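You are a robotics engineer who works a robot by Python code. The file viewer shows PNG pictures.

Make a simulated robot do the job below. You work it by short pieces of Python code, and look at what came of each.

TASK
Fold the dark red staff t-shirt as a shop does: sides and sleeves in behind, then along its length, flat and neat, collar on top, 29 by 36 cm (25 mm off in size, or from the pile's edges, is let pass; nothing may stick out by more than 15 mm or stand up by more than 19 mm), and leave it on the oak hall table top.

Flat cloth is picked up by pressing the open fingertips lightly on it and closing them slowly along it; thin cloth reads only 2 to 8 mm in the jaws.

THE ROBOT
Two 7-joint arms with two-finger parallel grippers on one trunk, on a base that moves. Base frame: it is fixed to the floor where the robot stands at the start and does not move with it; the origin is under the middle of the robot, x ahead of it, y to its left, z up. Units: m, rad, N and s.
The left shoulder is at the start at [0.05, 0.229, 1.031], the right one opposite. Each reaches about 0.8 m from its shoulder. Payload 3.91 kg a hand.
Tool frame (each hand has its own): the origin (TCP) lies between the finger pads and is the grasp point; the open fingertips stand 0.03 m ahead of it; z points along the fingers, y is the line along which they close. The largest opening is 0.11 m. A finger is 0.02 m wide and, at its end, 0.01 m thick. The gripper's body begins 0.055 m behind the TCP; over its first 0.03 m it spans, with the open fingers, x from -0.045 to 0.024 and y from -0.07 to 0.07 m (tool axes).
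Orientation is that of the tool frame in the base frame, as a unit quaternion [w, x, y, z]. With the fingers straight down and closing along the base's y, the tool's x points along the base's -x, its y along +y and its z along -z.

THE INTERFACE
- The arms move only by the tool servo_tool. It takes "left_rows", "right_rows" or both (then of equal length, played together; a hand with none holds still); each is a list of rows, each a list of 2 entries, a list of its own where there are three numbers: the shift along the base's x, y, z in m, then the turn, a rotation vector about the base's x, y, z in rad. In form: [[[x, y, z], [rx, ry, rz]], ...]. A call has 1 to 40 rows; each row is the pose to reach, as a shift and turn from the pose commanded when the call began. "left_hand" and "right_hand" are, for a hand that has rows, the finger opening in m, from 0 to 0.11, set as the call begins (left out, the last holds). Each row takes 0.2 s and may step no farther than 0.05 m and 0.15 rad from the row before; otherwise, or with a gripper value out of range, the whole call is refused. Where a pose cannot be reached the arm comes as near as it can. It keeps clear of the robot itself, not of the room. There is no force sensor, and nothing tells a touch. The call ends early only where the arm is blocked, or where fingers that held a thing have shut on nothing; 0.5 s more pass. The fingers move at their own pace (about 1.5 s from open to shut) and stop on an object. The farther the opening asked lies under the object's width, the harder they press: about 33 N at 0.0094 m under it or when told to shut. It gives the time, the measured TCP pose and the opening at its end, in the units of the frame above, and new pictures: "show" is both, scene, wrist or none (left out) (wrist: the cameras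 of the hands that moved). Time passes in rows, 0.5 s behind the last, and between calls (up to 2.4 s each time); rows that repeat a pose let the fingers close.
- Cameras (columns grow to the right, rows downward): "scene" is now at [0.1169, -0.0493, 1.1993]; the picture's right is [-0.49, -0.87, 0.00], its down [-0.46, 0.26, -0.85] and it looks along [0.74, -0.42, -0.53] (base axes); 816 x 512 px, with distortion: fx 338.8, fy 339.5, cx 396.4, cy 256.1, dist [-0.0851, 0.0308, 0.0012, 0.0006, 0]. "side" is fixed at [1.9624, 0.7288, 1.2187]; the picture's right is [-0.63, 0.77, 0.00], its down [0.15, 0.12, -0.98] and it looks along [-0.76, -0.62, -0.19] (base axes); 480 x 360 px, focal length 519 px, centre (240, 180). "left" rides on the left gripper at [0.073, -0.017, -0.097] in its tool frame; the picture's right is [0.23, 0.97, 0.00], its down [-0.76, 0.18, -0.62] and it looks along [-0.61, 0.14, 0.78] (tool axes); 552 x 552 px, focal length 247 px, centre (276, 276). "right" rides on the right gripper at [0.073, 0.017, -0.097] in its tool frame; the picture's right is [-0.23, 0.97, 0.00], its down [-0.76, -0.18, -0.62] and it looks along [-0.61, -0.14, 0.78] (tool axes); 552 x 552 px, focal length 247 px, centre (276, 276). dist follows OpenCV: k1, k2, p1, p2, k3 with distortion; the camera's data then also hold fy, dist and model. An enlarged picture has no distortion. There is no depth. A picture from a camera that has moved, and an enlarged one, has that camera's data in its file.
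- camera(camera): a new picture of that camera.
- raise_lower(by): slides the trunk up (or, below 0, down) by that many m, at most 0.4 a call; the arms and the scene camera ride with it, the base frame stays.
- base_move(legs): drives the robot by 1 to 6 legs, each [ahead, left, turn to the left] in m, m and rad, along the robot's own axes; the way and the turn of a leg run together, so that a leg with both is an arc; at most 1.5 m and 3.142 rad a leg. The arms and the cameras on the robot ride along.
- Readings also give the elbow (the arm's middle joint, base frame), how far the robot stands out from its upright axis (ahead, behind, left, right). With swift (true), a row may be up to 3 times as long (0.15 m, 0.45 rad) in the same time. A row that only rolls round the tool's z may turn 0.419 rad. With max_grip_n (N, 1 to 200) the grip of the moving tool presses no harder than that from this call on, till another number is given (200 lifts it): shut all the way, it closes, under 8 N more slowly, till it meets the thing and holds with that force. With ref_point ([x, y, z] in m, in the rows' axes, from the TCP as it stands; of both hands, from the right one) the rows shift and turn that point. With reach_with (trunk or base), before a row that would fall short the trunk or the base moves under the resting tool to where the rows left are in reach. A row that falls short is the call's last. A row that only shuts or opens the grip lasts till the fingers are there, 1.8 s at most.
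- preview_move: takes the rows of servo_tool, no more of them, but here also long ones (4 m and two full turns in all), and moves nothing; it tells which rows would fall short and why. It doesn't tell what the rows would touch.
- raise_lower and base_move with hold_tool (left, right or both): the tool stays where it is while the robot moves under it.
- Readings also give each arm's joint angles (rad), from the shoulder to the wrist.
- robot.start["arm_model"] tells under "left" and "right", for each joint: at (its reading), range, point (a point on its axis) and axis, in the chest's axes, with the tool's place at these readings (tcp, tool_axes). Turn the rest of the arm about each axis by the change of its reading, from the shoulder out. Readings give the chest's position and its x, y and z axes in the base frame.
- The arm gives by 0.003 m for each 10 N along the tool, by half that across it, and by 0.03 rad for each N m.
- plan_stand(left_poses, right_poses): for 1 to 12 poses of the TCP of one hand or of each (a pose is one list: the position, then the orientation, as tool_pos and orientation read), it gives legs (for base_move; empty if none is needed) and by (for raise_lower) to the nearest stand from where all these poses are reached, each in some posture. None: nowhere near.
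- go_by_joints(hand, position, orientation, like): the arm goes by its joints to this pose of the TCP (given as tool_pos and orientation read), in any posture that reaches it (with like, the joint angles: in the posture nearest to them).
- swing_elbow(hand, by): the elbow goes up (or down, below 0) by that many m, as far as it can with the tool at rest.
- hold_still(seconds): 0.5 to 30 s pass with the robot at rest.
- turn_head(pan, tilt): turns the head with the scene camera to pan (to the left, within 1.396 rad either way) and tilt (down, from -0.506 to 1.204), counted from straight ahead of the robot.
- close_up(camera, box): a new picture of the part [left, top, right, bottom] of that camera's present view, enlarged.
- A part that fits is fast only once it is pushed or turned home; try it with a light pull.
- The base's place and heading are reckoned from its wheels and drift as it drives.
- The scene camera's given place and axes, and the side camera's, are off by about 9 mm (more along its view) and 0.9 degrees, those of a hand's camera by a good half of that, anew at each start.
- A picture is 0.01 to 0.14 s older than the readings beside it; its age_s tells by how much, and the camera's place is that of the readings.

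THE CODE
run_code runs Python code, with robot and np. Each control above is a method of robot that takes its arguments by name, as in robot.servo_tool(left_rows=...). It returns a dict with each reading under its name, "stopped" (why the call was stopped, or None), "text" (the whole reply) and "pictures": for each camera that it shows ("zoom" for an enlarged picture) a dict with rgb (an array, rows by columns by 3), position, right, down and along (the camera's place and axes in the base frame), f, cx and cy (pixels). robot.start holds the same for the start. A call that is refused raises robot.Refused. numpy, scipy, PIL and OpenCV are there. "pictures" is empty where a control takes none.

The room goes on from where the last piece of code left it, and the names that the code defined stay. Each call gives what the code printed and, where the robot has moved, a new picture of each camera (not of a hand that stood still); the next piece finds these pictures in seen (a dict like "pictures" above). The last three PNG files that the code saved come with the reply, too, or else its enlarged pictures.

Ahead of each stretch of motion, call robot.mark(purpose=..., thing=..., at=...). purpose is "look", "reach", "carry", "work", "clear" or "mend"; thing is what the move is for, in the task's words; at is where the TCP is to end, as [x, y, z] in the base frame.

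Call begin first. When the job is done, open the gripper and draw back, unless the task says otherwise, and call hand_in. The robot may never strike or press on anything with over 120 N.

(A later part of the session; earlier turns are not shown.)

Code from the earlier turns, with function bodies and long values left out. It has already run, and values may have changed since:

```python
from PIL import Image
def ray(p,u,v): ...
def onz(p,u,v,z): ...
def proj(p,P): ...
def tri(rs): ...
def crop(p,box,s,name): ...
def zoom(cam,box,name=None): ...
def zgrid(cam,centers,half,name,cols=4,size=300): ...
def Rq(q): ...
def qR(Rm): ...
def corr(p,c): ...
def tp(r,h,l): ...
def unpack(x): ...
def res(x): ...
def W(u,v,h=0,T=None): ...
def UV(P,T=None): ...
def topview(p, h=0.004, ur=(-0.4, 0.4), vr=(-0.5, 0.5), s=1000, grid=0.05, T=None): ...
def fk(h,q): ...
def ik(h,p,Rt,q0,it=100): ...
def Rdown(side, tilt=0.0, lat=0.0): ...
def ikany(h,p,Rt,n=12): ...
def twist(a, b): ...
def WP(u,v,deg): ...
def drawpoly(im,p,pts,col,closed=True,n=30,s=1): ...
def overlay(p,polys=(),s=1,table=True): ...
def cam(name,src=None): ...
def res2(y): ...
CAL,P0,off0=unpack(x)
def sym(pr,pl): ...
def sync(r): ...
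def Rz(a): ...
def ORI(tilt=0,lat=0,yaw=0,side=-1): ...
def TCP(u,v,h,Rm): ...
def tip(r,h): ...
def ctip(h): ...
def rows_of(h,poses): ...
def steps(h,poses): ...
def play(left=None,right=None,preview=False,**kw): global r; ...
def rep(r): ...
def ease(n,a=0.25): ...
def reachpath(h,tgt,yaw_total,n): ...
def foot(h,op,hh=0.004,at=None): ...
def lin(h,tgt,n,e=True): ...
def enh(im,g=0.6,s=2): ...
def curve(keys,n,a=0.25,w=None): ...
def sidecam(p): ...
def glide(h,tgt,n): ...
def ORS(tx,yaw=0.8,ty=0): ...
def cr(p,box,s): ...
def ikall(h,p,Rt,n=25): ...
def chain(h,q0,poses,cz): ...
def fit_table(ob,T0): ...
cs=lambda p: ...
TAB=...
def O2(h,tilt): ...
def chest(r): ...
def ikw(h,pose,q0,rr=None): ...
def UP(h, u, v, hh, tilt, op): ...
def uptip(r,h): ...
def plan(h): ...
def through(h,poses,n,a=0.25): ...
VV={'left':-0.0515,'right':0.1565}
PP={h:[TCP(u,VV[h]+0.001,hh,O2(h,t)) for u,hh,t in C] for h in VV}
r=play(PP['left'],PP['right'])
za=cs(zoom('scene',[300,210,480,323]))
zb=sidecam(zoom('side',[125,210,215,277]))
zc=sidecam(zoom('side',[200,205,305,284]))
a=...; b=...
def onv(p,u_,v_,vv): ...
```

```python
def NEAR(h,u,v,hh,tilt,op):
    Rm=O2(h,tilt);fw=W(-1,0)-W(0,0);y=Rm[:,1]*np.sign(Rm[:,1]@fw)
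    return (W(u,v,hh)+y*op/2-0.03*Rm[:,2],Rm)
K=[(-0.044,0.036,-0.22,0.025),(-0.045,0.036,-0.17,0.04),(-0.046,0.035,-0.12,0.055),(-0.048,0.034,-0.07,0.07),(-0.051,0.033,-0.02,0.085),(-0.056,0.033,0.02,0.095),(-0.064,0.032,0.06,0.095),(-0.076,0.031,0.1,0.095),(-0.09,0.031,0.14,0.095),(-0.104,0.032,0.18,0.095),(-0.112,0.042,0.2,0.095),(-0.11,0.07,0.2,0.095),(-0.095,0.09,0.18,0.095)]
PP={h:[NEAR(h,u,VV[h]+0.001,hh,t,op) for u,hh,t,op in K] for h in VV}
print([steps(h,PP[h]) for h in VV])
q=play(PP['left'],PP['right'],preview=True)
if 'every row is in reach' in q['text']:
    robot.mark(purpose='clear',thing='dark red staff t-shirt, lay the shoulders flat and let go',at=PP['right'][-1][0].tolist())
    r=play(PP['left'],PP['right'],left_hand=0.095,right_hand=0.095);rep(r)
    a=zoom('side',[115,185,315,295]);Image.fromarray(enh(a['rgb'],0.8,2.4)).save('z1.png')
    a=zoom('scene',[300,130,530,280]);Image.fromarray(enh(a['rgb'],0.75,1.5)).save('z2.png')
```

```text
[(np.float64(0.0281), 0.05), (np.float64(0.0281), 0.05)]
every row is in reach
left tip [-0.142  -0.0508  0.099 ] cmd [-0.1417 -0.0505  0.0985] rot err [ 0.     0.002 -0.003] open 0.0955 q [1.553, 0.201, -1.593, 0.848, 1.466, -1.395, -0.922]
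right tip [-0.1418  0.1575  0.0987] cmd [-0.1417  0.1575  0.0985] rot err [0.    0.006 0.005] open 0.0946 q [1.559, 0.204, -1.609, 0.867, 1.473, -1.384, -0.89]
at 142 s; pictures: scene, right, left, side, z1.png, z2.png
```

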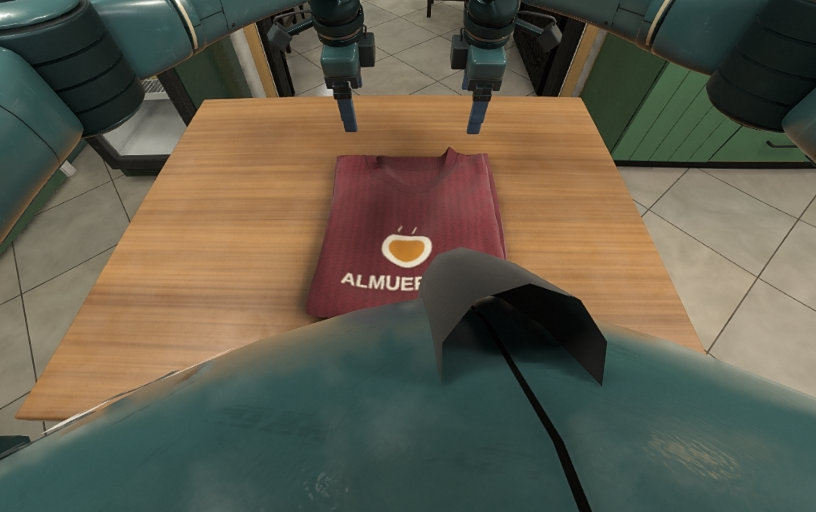

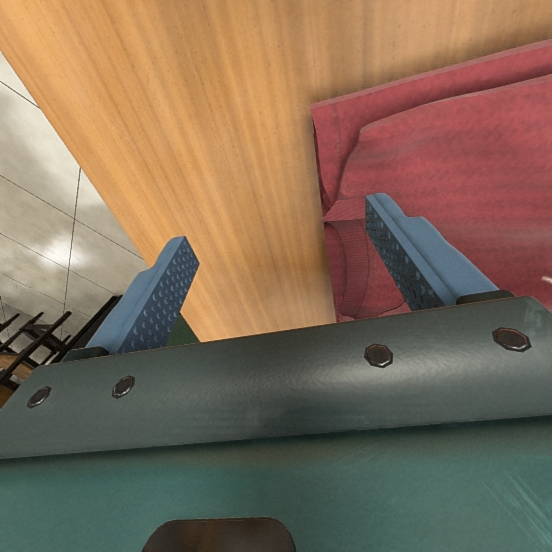

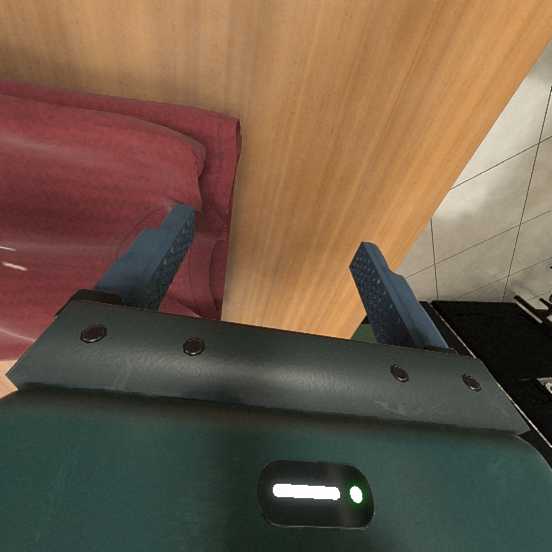

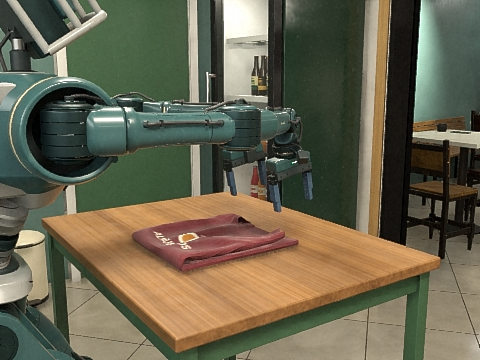

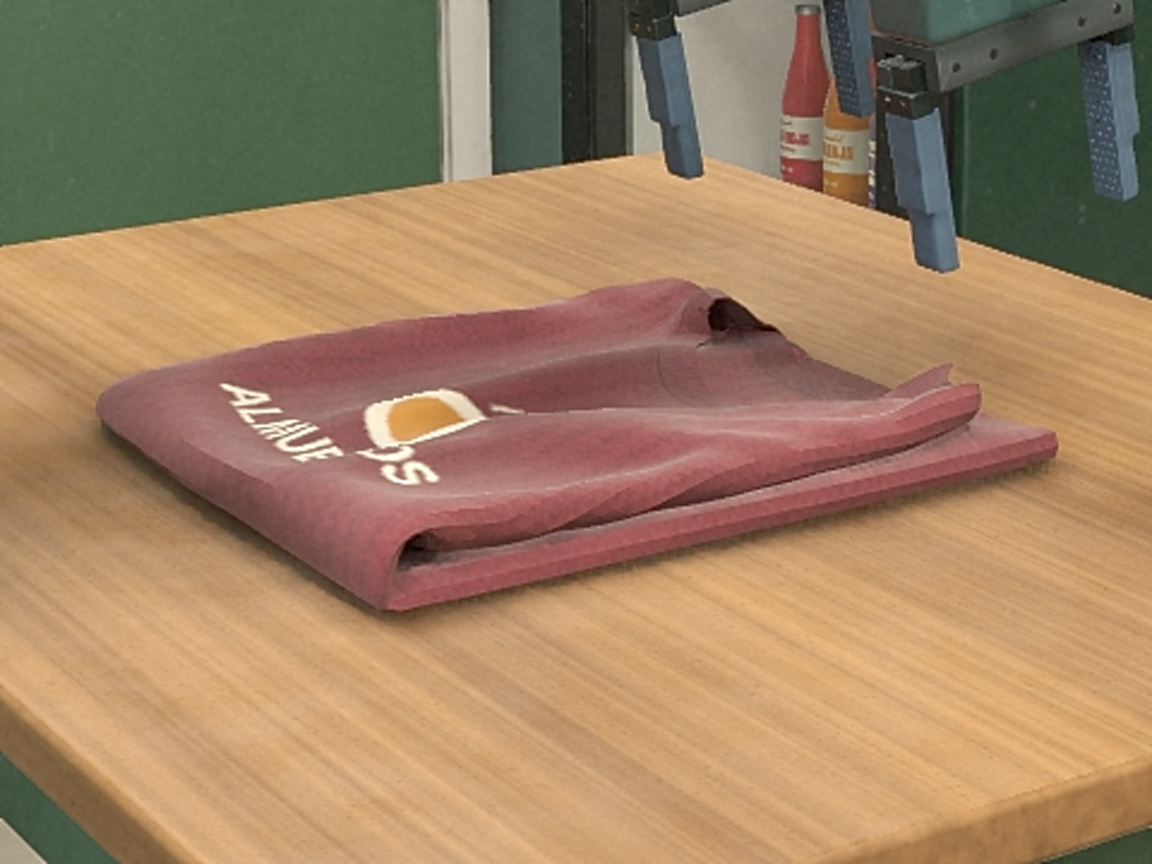

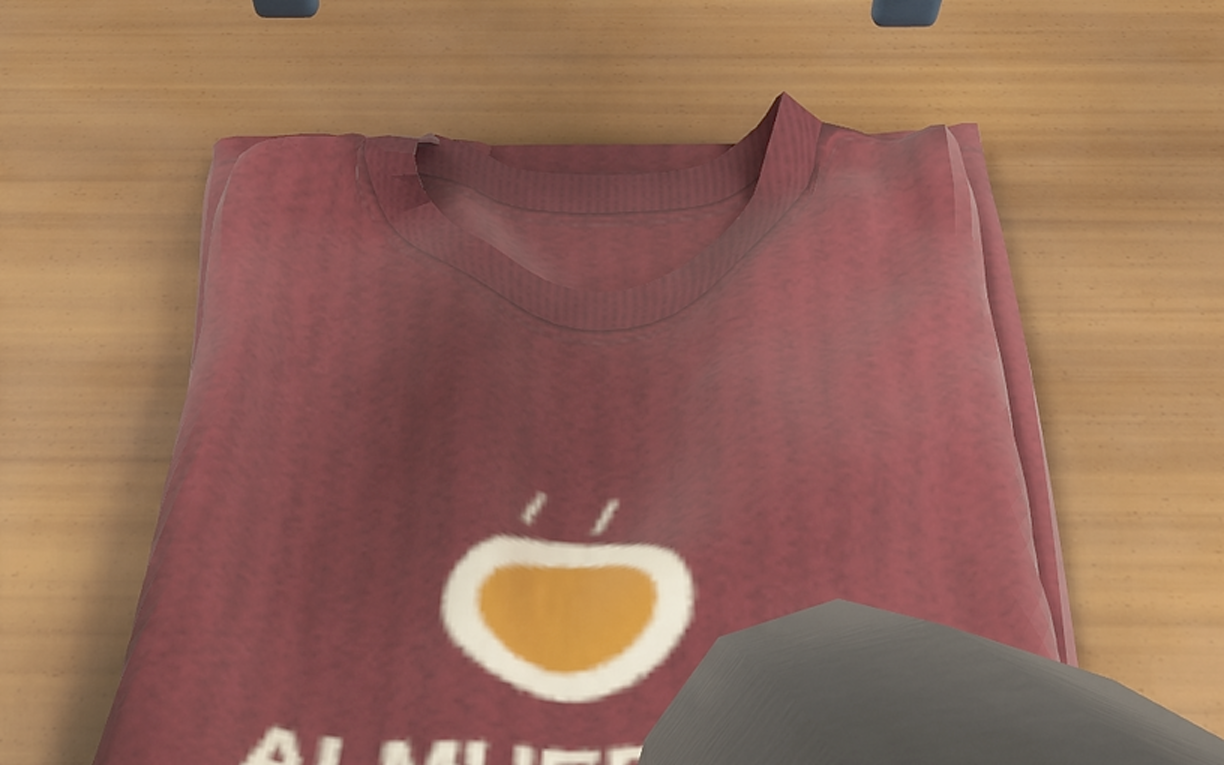

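```python
cur={c:robot.camera(camera=c)['pictures'][c] for c in('scene','side','left','right')}
zs=zoom('scene',[300,130,530,280]);zd=zoom('side',[115,185,315,295])
Image.fromarray(enh(zs['rgb'],0.6,1.5)).save('a.png');Image.fromarray(enh(zd['rgb'],0.6,2)).save('b.png')
Image.fromarray(np.hstack([enh(cur['left']['rgb'],.6,1.4),enh(cur['right']['rgb'],.6,1.4)])).save('c.png')
print(zs['rgb'].shape,zd['rgb'].shape)
```

```text
(510, 816, 3) (360, 480, 3)
at 142 s; pictures: a.png, b.png, c.png
```

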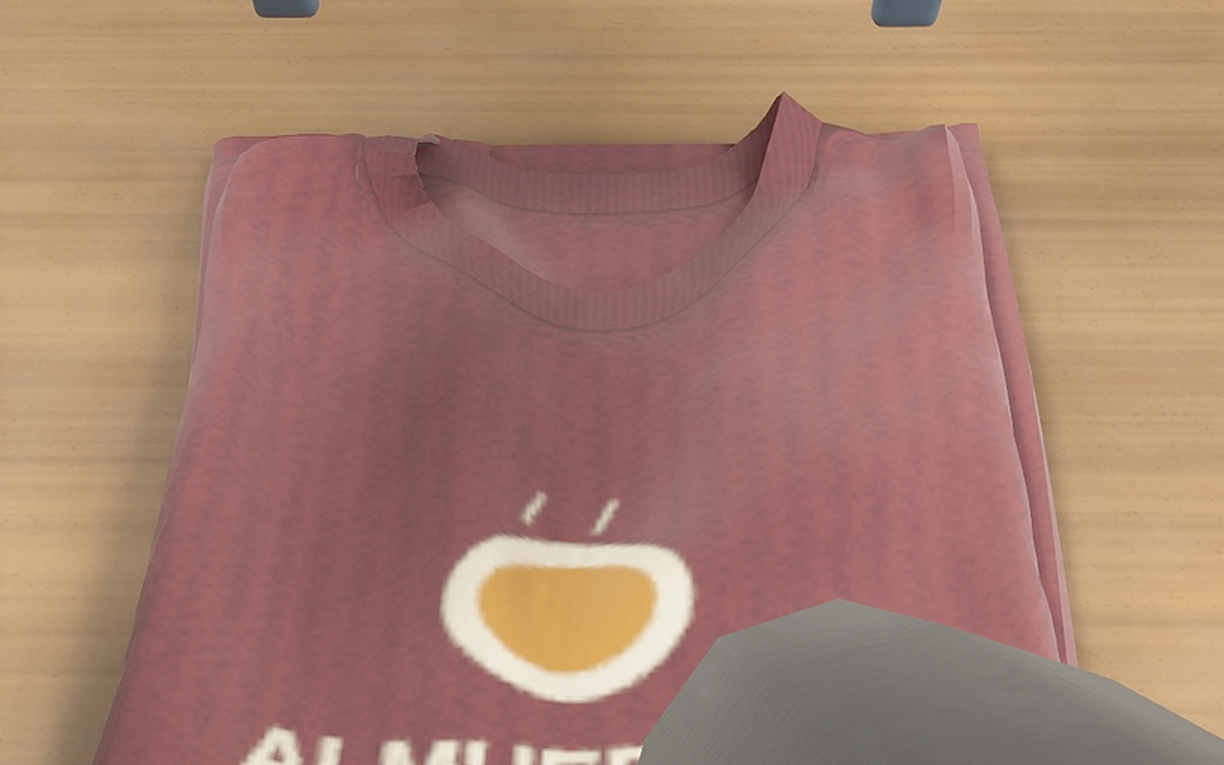

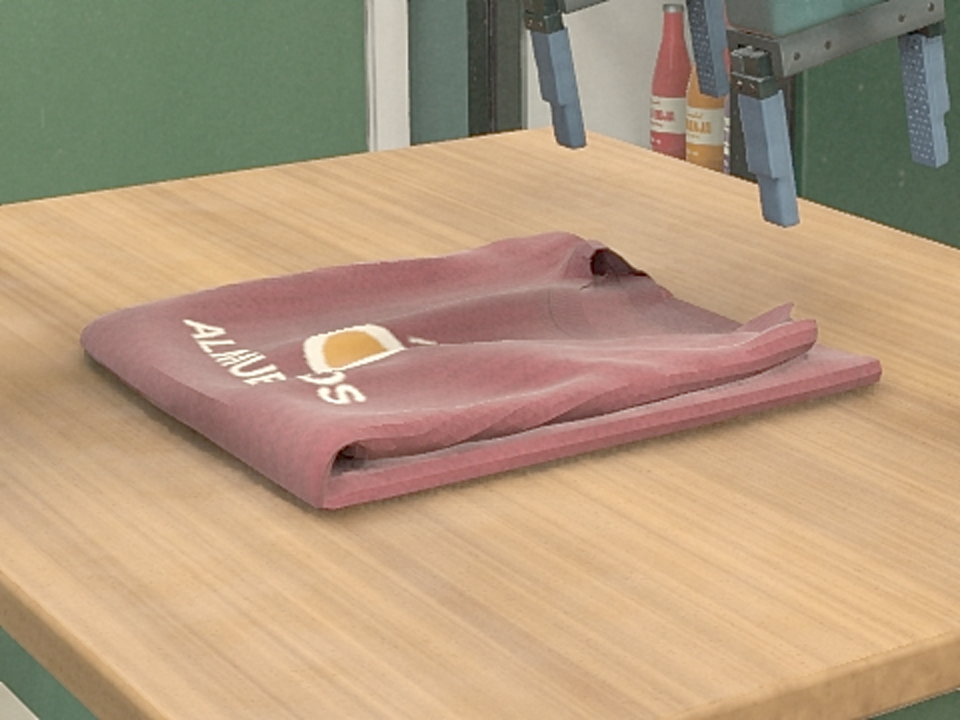

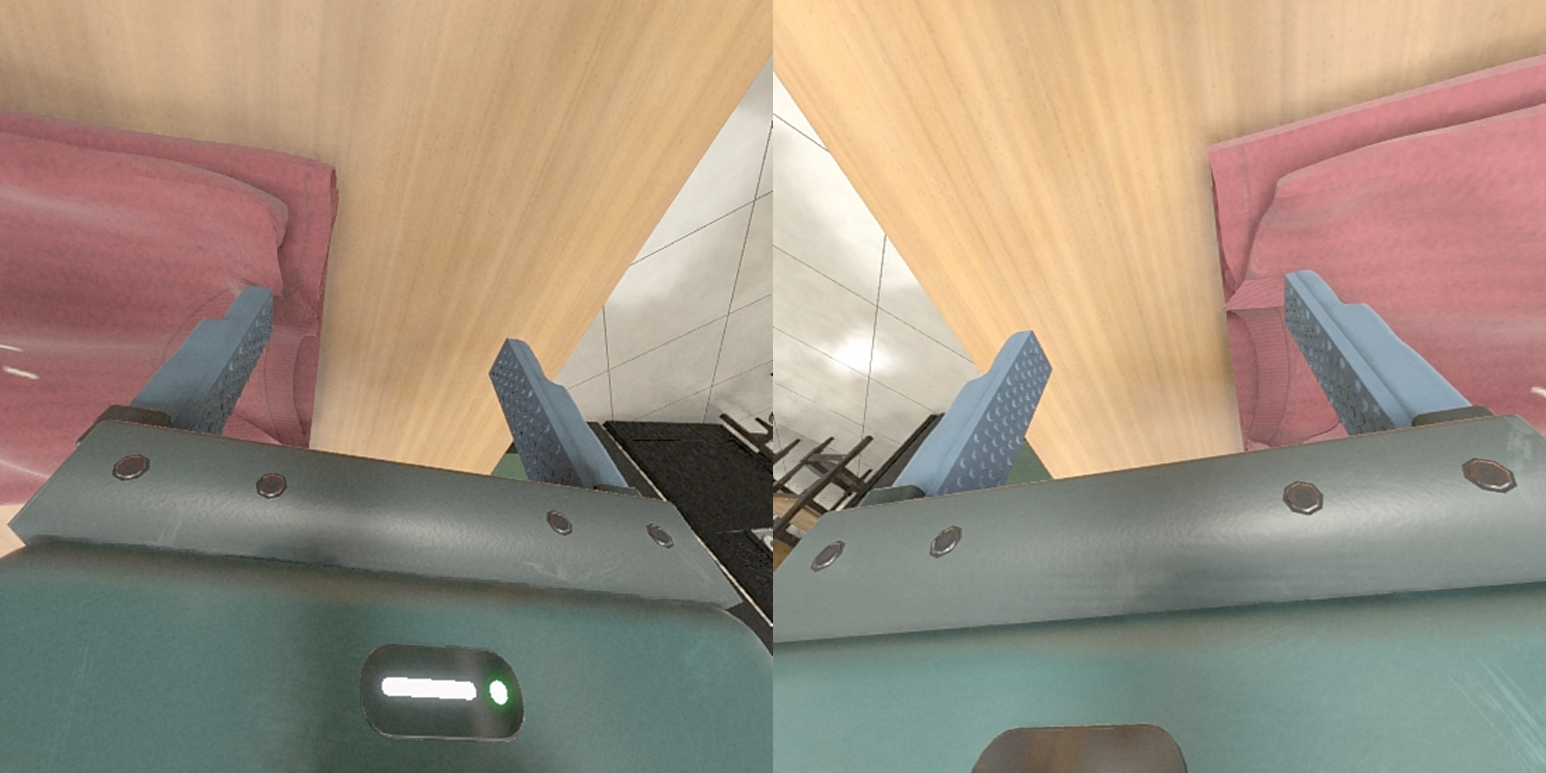

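```python
z1=zoom('side',[220,205,300,265]);z2=zoom('scene',[340,135,476,220]);z3=zoom('scene',[400,135,536,220])
Image.fromarray(enh(z1['rgb'],0.6,2.5)).save('a.png')
Image.fromarray(np.vstack([enh(z2['rgb'],0.6,1),enh(z3['rgb'],0.6,1)])).save('b.png')
zl=zoom('left',[130,90,290,250]);zr=zoom('right',[280,90,440,250])
Image.fromarray(np.hstack([enh(zl['rgb'],.6,1.4),enh(zr['rgb'],.6,1.4)])).save('c.png')
print(zl['rgb'].shape)
```

```text
(552, 552, 3)
at 142 s; pictures: a.png, b.png, c.png
```

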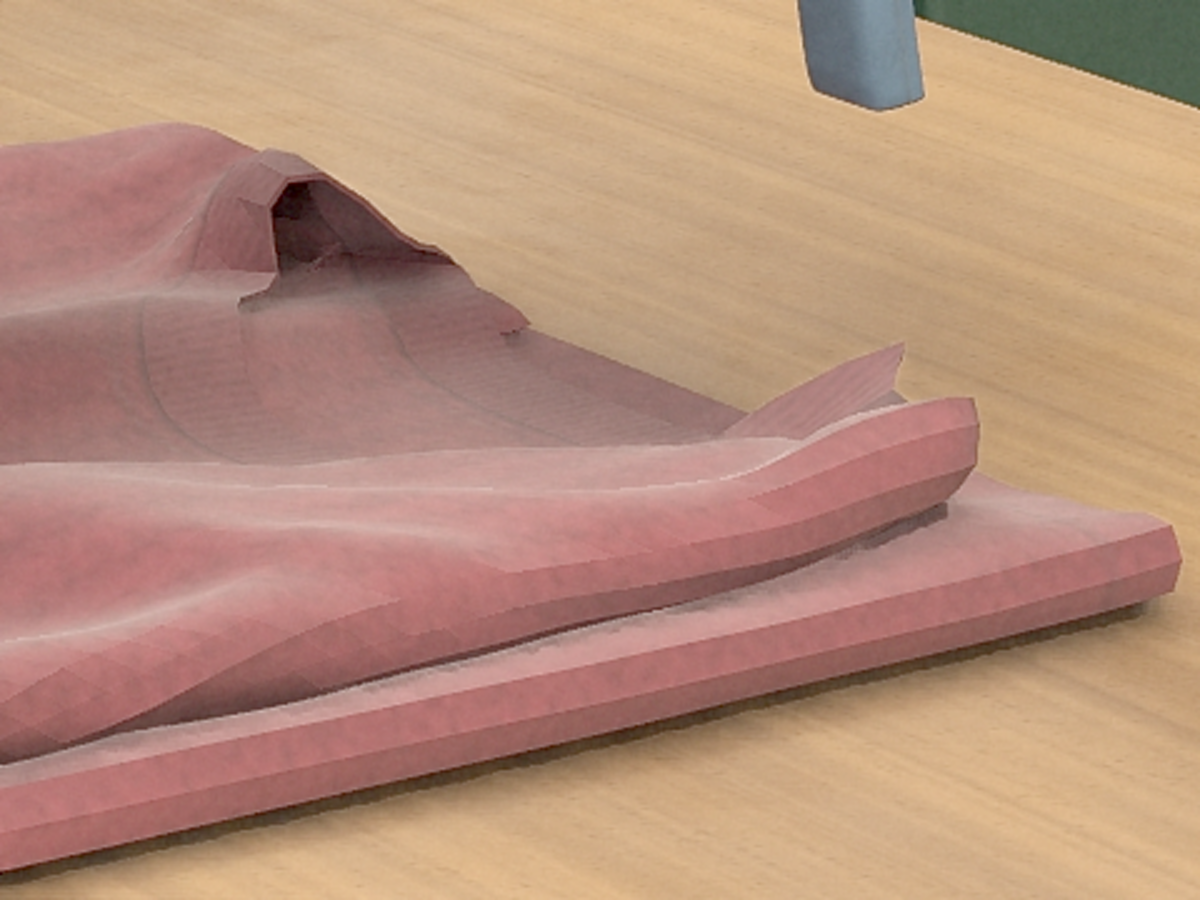

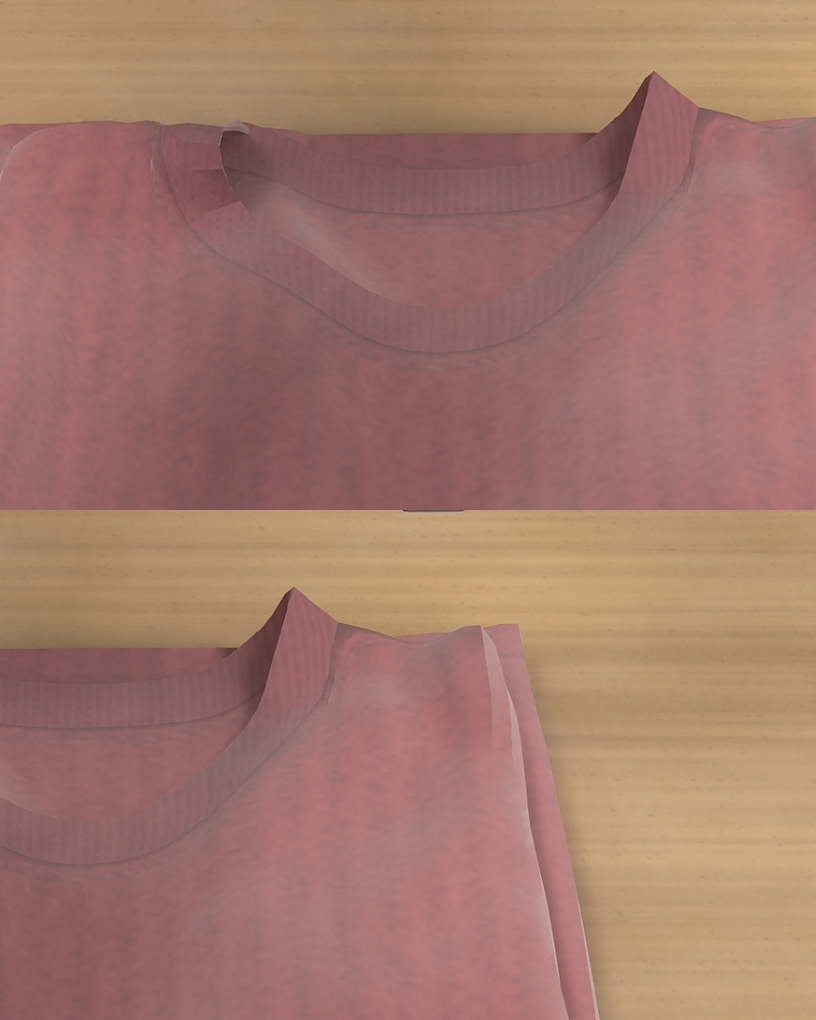

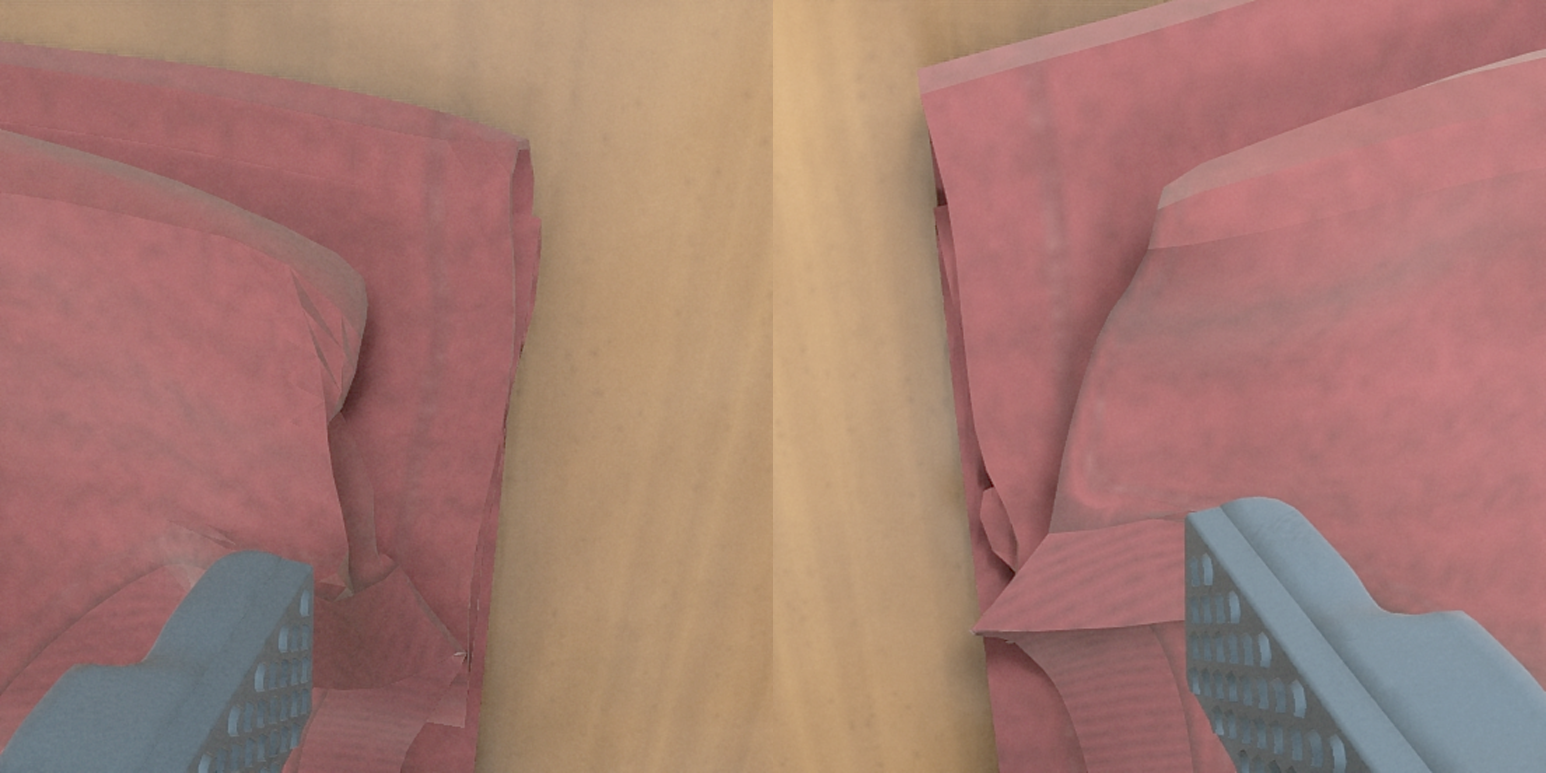

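```python
S=sidecam(z1);A=cs(z2);B=cs(z3);L=corr(zl,CAL['left']);Rr=corr(zr,CAL['right'])
def T(name,*rs):
    P,e=tri(list(rs));print(name,UV(P).round(4),np.round(e,4))
T('Rcollar s+sc',ray(S,903/2.5,343/2.5),ray(B,294,77))
T('Rcollar all',ray(S,903/2.5,343/2.5),ray(B,294,77),ray(Rr,201/1.4,632/1.4))
T('Rshoulder',ray(S,973/2.5,398/2.5),ray(B,482,116),ray(Rr,387/1.4,205/1.4))
T('Rhem',ray(S,1170/2.5,527/2.5),ray(B,518,114),ray(Rr,149/1.4,92/1.4))
T('Lcollar',ray(S,300/2.5,178/2.5),ray(A,226,130))
T('Lcollar2',ray(S,273/2.5,208/2.5),ray(A,220,150))
T('Lcollar3',ray(S,240/2.5,305/2.5),ray(A,250,212))
T('Lcollar seam',ray(S,255/2.5,155/2.5),ray(A,160,125))
T('Lshoulder',ray(S,170/2.5,125/2.5),ray(A,60,125))
T('Lshoulder-b',ray(L,360/1.4,280/1.4),ray(A,30,135))
rep(r)
```

```text
Rcollar s+sc [-0.1225  0.1235  0.0311] [0.0001 0.0001]
Rcollar all [-0.1236  0.1241  0.0303] [0.0014 0.0005 0.0017]
Rshoulder [-0.0943  0.1808  0.0388] [0.0021 0.0031 0.0044]
Rhem [-0.123   0.198   0.0164] [0.0015 0.0014 0.0025]
Lcollar [-0.0841 -0.0075  0.0387] [0.0014 0.0014]
Lcollar2 [-0.08   -0.0096  0.0337] [0.0021 0.0021]
Lcollar3 [-0.0676 -0.0009  0.0196] [0.0029 0.0029]
Lcollar seam [-0.0873 -0.0276  0.0381] [0.0013 0.0013]
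Lshoulder [-0.088  -0.0581  0.0373] [0.0014 0.0014]
Lshoulder-b [-0.0984 -0.0715  0.0256] [0.0017 0.0017]
left tip [-0.142  -0.0508  0.099 ] cmd [-0.1417 -0.0505  0.0985] rot err [ 0.     0.002 -0.003] open 0.0955 q [1.553, 0.201, -1.593, 0.848, 1.466, -1.395, -0.922]
right tip [-0.1418  0.1575  0.0987] cmd [-0.1417  0.1575  0.0985] rot err [0.    0.006 0.005] open 0.0946 q [1.559, 0.204, -1.609, 0.867, 1.473, -1.384, -0.89]
at 142 s; pictures: none, as the robot has not moved
```

```python
print({k:r[k] for k in r if k not in('text','pictures')})
# reach check: same poses relative to the base as after backing 0.08
for du in(0.08,):
  for tilt in(0.0,0.15):
    print('tilt',tilt)
    play(through('left',[TCP(0.10-du,-0.045,0.08,O2('left',tilt)),TCP(0.19-du,-0.045,0.05,O2('left',tilt)),TCP(0.215-du,-0.045,0.014,O2('left',tilt))],12),
         through('right',[TCP(0.10-du,0.15,0.08,O2('right',tilt)),TCP(0.19-du,0.15,0.05,O2('right',tilt)),TCP(0.215-du,0.15,0.014,O2('right',tilt))],12),preview=True)
```

```text
{'stopped': None, 'time_s': 142.1, 'left_tool_pos': [0.8052, -0.1901, 0.9278], 'left_orientation': [-0.054, -0.592, 0.801, 0.073], 'left_opening': 0.0955, 'left_joint angles': [1.553, 0.201, -1.593, 0.848, 1.466, -1.395, -0.922], 'left_elbow': [1.0319, -0.4298, 1.1239], 'right_tool_pos': [0.8661, 0.0092, 0.9275], 'right_orientation': [-0.074, 0.798, 0.595, -0.056], 'right_opening': 0.0946, 'right_joint angles': [1.559, 0.204, -1.609, 0.867, 1.473, -1.384, -0.89], 'right_elbow': [1.186, 0.091, 1.126], "left joints allow a turn about the tool's z of": [2.094, -3.84], "right joints allow a turn about the tool's z of": [3.84, -2.094], 'trunk travel left (down, up)': [-0.351, 0.152], 'robot x, y, heading': [1.4509, -0.2701, 2.853], 'stands out': [0.7, 0.3, 0.33, 0.34],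 'chest position': [1.452, -0.2708, 1.13], 'chest axes': [[-0.9592, 0.2826, -0.0002], [-0.2826, -0.9592, 0.0001], [-0.0001, 0.0002, 1.0]], 'head pan, tilt': [0.002, 1.0]}
tilt 0.0
every row is in reach
tilt 0.15
every row is in reach
at 142 s; pictures: scene, side
```

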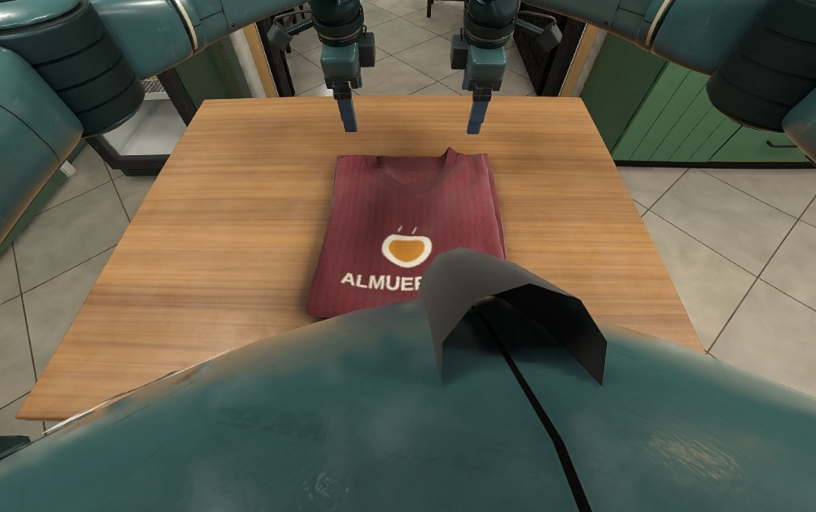

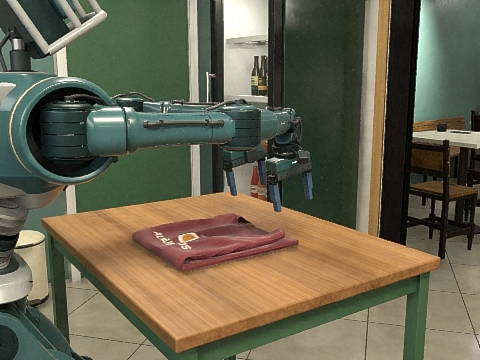

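```python
robot.mark(purpose='reach',thing='dark red staff t-shirt (fold end)',at=[float(x) for x in TCP(0.19,0.05,0.055,O2('left',0.05))[0]])
r=robot.base_move(legs=[[-0.08,0,0]]);print(r['stopped'],r['robot x, y, heading']);sync(r)
pb=r['pictures']['scene']
VF={'left':-0.048,'right':0.153}
P={h:through(h,[TCP(0.10,VF[h],0.088,O2(h,0.1)),TCP(0.19,VF[h],0.055,O2(h,0.05))],10) for h in VF}
print([steps(h,P[h]) for h in P])
play(P['left'],P['right'],left_hand=0.004,right_hand=0.004,show='both');rep(r)
zd=zoom('side',[115,205,235,295]);Image.fromarray(enh(zd['rgb'],0.6,2)).save('a.png')
```

```text
None [1.527, -0.2909, 2.856]
[(np.float64(0.0312), 0.016), (np.float64(0.0312), 0.017)]
left tip [ 0.1907 -0.0484  0.0549] cmd [ 0.19  -0.048  0.055] rot err [0.005 0.004 0.002] open 0.011 q [1.478, 0.634, -1.655, 2.012, 1.391, -1.464, -0.183]
right tip [0.1909 0.1532 0.0551] cmd [0.19  0.153 0.055] rot err [ 0.     0.003 -0.001] open 0.011 q [1.497, 0.599, -1.677, 2.004, 1.401, -1.456, -0.141]
at 146 s; pictures: scene, right, left, side, a.png
```

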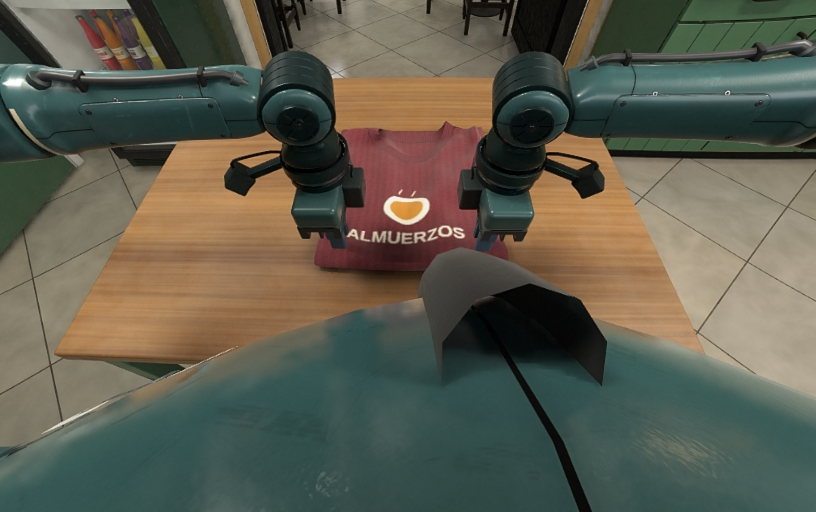

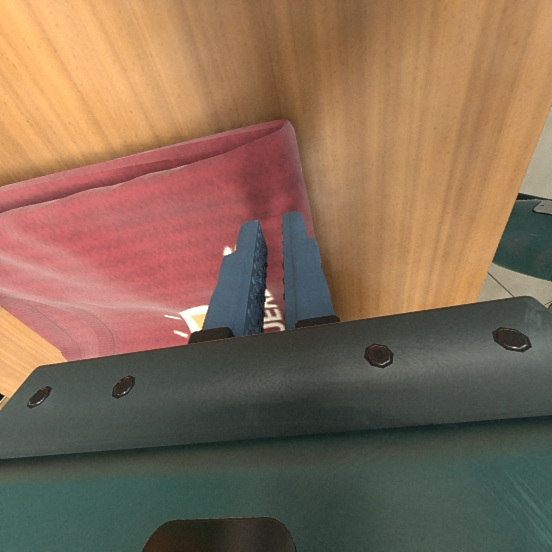

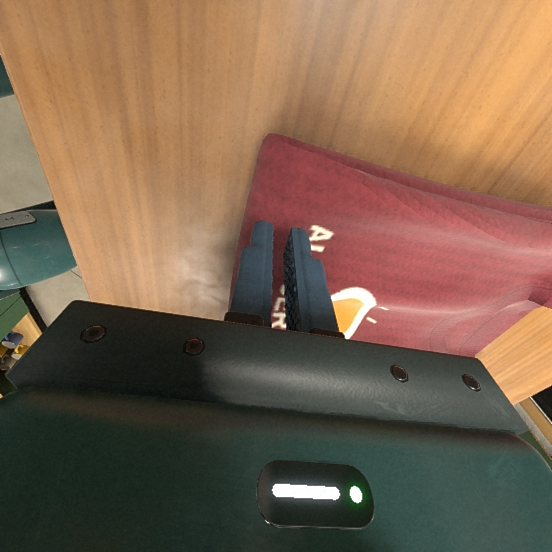

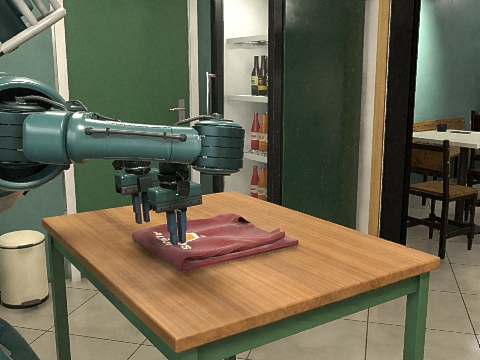

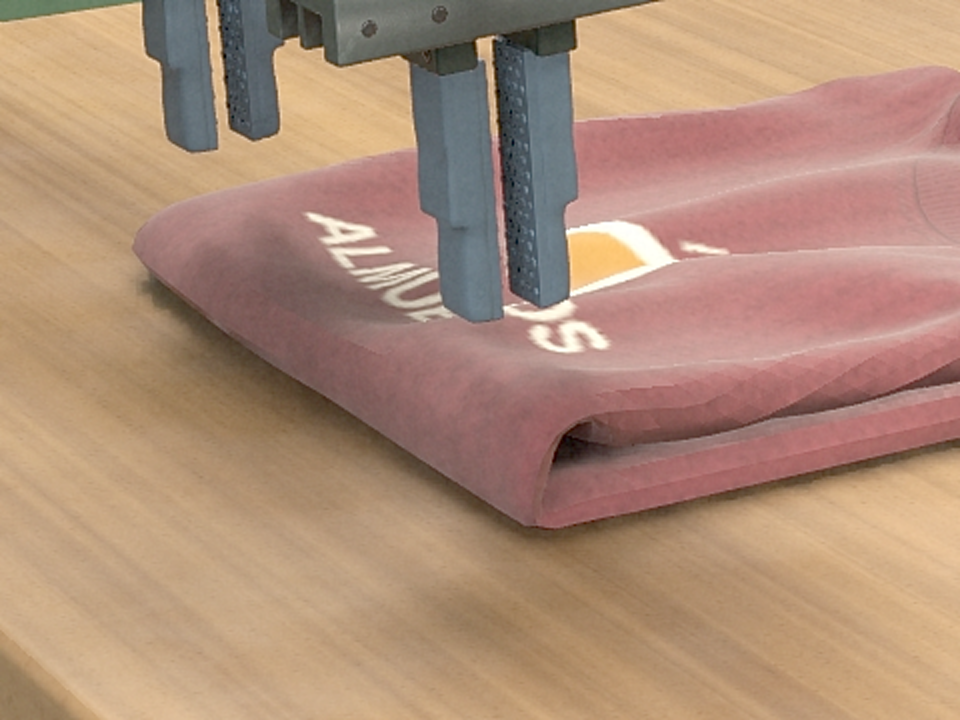

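```python
im=overlay(cs(pb),s=2);Image.fromarray(im).save('a.png')
zl=zoom('left',[210,110,370,270]);zr=zoom('right',[180,100,340,260])
Image.fromarray(np.hstack([enh(zl['rgb'],.55,1.4),enh(zr['rgb'],.55,1.4)])).save('c.png')
zs=zoom('scene',[300,190,460,290]);Image.fromarray(enh(zs['rgb'],.55,1.5)).save('b.png')
print(r['robot x, y, heading'],r['chest position'])
```

```text
[1.5273, -0.291, 2.856] [1.5284, -0.2934, 1.13]
at 146 s; pictures: a.png, c.png, b.png
```

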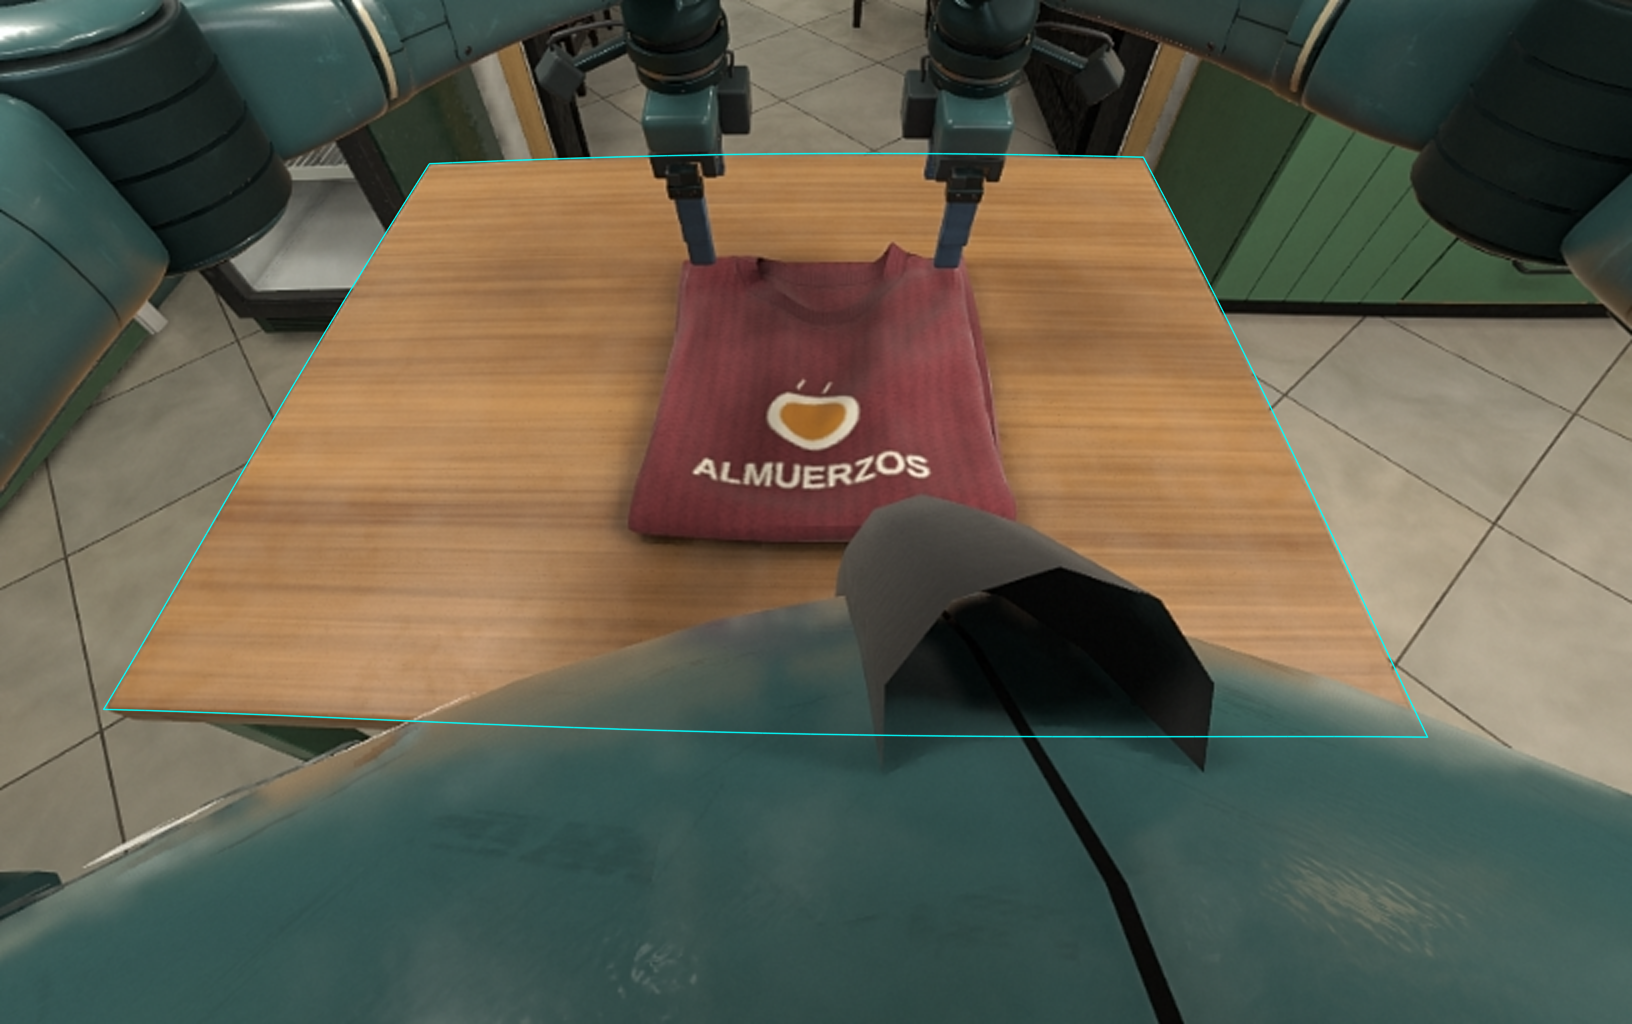

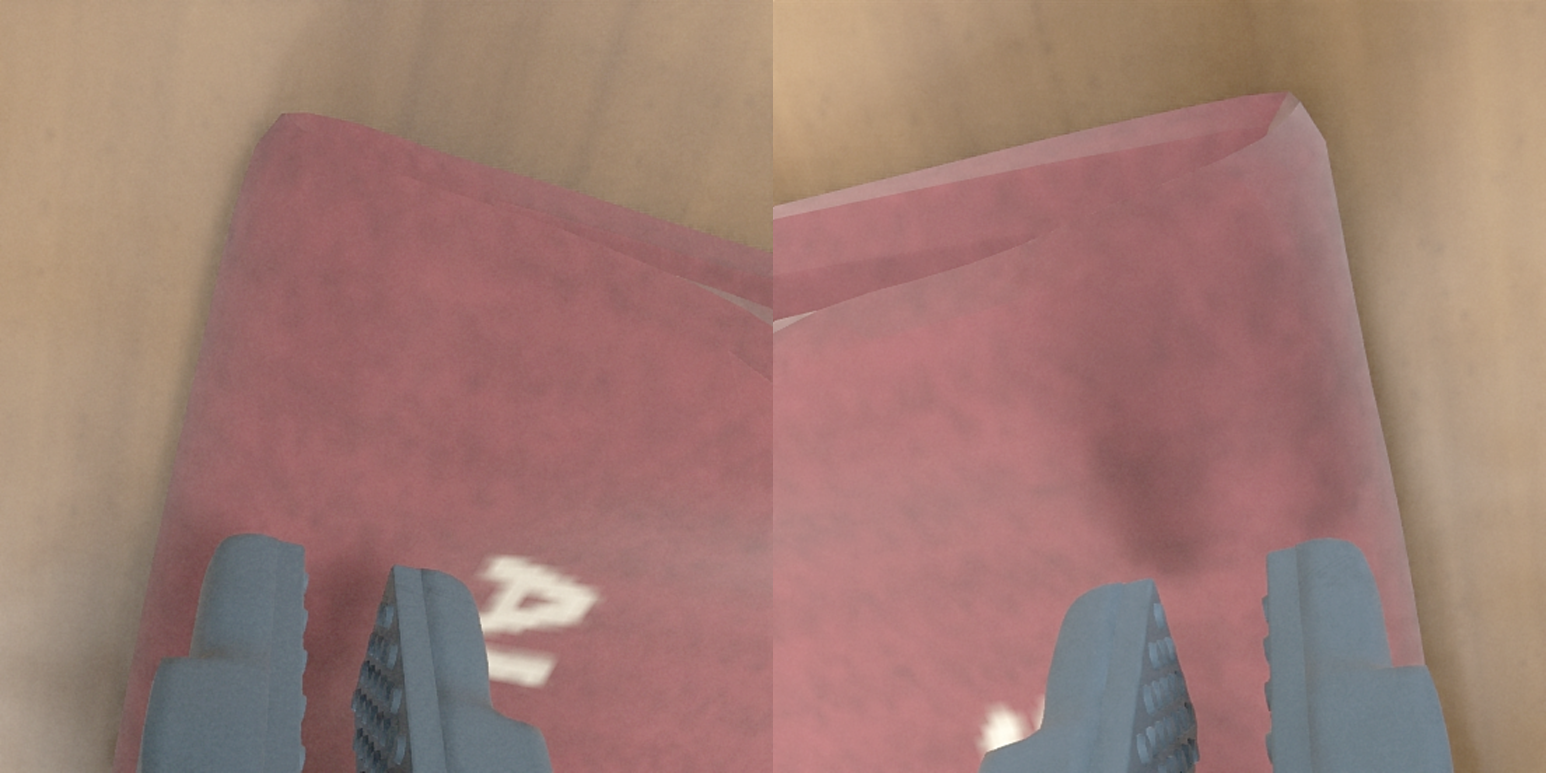

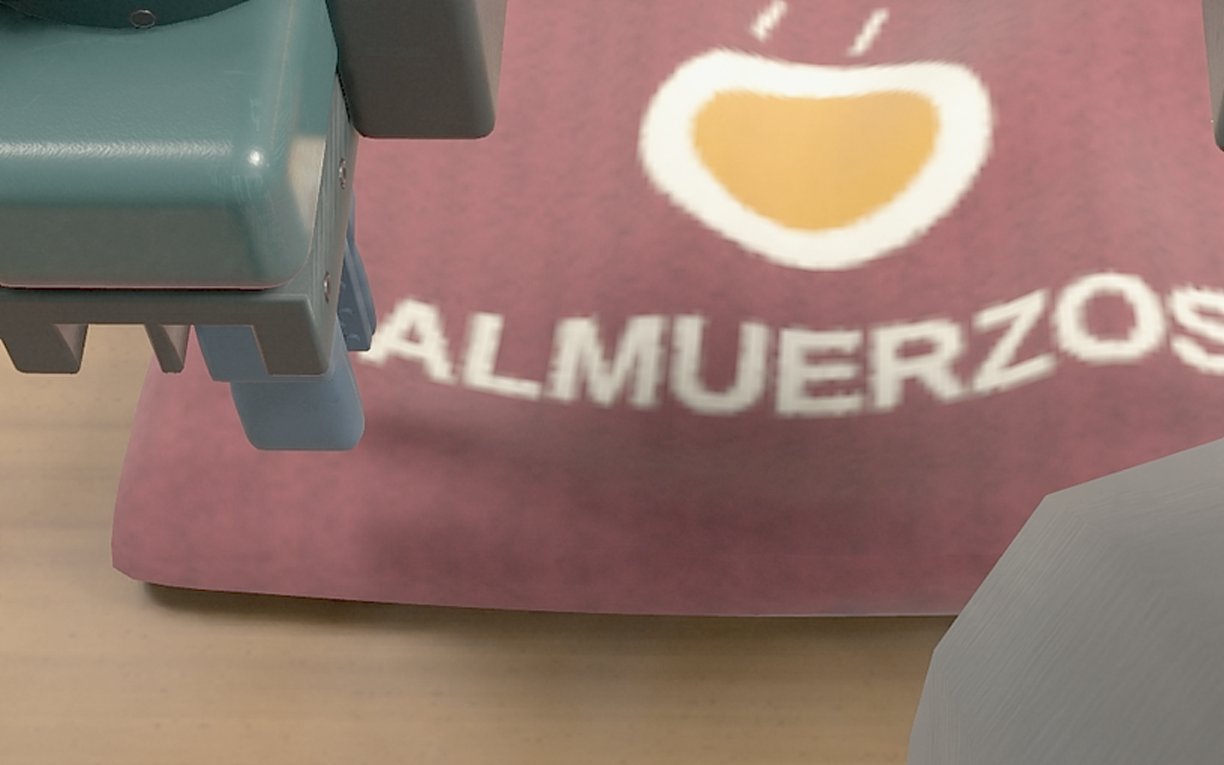

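```python
S=sidecam(zd);A=cs(zs);L=corr(zl,CAL['left']);Rr=corr(zr,CAL['right'])
T('R fold corner',ray(S,535/2,525/2),ray(Rr,520/1.4,95/1.4))
T('R fold top',ray(S,560/2,435/2),ray(Rr,497/1.4,135/1.4))
T('L fold corner',ray(S,135/2,243/2),ray(L,280/1.4,116/1.4),ray(A,113/1.5,565/1.5))
T('A foot',ray(S,307/2,215/2),ray(L,482/1.4,566/1.4),ray(A,372/1.5,355/1.5))
T('A apex',ray(S,345/2,217/2),ray(L,598/1.4,597/1.4),ray(A,420/1.5,302/1.5))
for px in[(135,580),(300,597),(500,607),(700,614),(900,616)]:
    print([UV(onz(A,px[0]/1.5,px[1]/1.5,TAB['z']+hh)).round(4) for hh in(0.006,0.015)])
for px in[(255,150),(200,300),(150,560),(118,760)]:
    print('L',[UV(onz(L,px[0]/1.4,px[1]/1.4,TAB['z']+hh)).round(4) for hh in(0.006,0.015)])
for px in[(1325,143),(1360,330),(1400,540),(1422,660)]:
    print('R',[UV(onz(Rr,(px[0]-773)/1.4,px[1]/1.4,TAB['z']+hh)).round(4) for hh in(0.006,0.015)])
```

```text
R fold corner [0.2057 0.1966 0.0062] [0.0008 0.0008]
R fold top [0.2013 0.198  0.0315] [0.0019 0.0019]
L fold corner [ 0.2038 -0.092   0.0123] [0.0002 0.0003 0.0003]
A foot [ 0.1638 -0.0434  0.027 ] [0.0001 0.0014 0.0013]
A apex [ 0.148  -0.0391  0.0248] [0.0039 0.0035 0.0042]
[array([ 0.203 , -0.0893,  0.006 ]), array([ 0.2085, -0.0864,  0.015 ])]
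[array([ 0.2066, -0.0557,  0.006 ]), array([ 0.212 , -0.0536,  0.015 ])]
[array([ 0.2084, -0.0157,  0.006 ]), array([ 0.2138, -0.0144,  0.015 ])]
[array([0.2095, 0.0238, 0.006 ]), array([0.2149, 0.0243, 0.015 ])]
[array([0.2094, 0.0631, 0.006 ]), array([0.2148, 0.0628, 0.015 ])]
L [array([ 0.2061, -0.0864,  0.006 ]), array([ 0.2066, -0.0881,  0.015 ])]
L [array([ 0.2101, -0.0663,  0.006 ]), array([ 0.2104, -0.0691,  0.015 ])]
L [array([ 0.2116, -0.0249,  0.006 ]), array([ 0.2118, -0.0298,  0.015 ])]
L [array([0.212 , 0.0165, 0.006 ]), array([0.2122, 0.0094, 0.015 ])]
R [array([0.2078, 0.1912, 0.006 ]), array([0.208 , 0.1926, 0.015 ])]
R [array([0.2084, 0.169 , 0.006 ]), array([0.2086, 0.1716, 0.015 ])]
R [array([0.2093, 0.1385, 0.006 ]), array([0.2094, 0.1428, 0.015 ])]
R [array([0.2098, 0.1177, 0.006 ]), array([0.2099, 0.1231, 0.015 ])]
at 146 s; pictures: none, as the robot has not moved
```

```python
z0=zoom('side',[115,185,315,295]);s0=zoom('scene',[320,100,512,220])
robot.mark(purpose='work',thing='dark red staff t-shirt (press the fold end flat)',at=[float(x) for x in TCP(0.208,0.05,0.02,O2('left',0.05))[0]])
K={'left':[(0.186,0.036),(0.187,0.0255),(0.196,0.0225),(0.207,0.020)],'right':[(0.188,0.036),(0.189,0.026),(0.198,0.023),(0.208,0.0205)]}
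P={h:through(h,[TCP(u,VF[h],hh,O2(h,0.05)) for u,hh in K[h]],11) for h in VF}
play(P['left'],P['right'],show='both');rep(r)
zd=zoom('side',[115,185,315,295]);s1=zoom('scene',[320,100,512,220])
Image.fromarray(np.vstack([enh(z0['rgb'][80:280],0.6,2.5),enh(zd['rgb'][80:280],0.6,2.5)])).save('a.png')
Image.fromarray(np.vstack([enh(s0['rgb'],0.6,1),enh(s1['rgb'],0.6,1)])).save('b.png')
```

```text
left tip [ 0.2069 -0.0479  0.0201] cmd [ 0.207 -0.048  0.02 ] rot err [0.005 0.004 0.002] open 0.0046 q [1.426, 0.634, -1.721, 2.046, 1.304, -1.407, -0.133]
right tip [0.2087 0.1528 0.021 ] cmd [0.208  0.153  0.0205] rot err [-0.     0.    -0.001] open 0.0041 q [1.445, 0.599, -1.738, 2.04, 1.316, -1.401, -0.086]
at 149 s; pictures: scene, right, left, side, a.png, b.png
```

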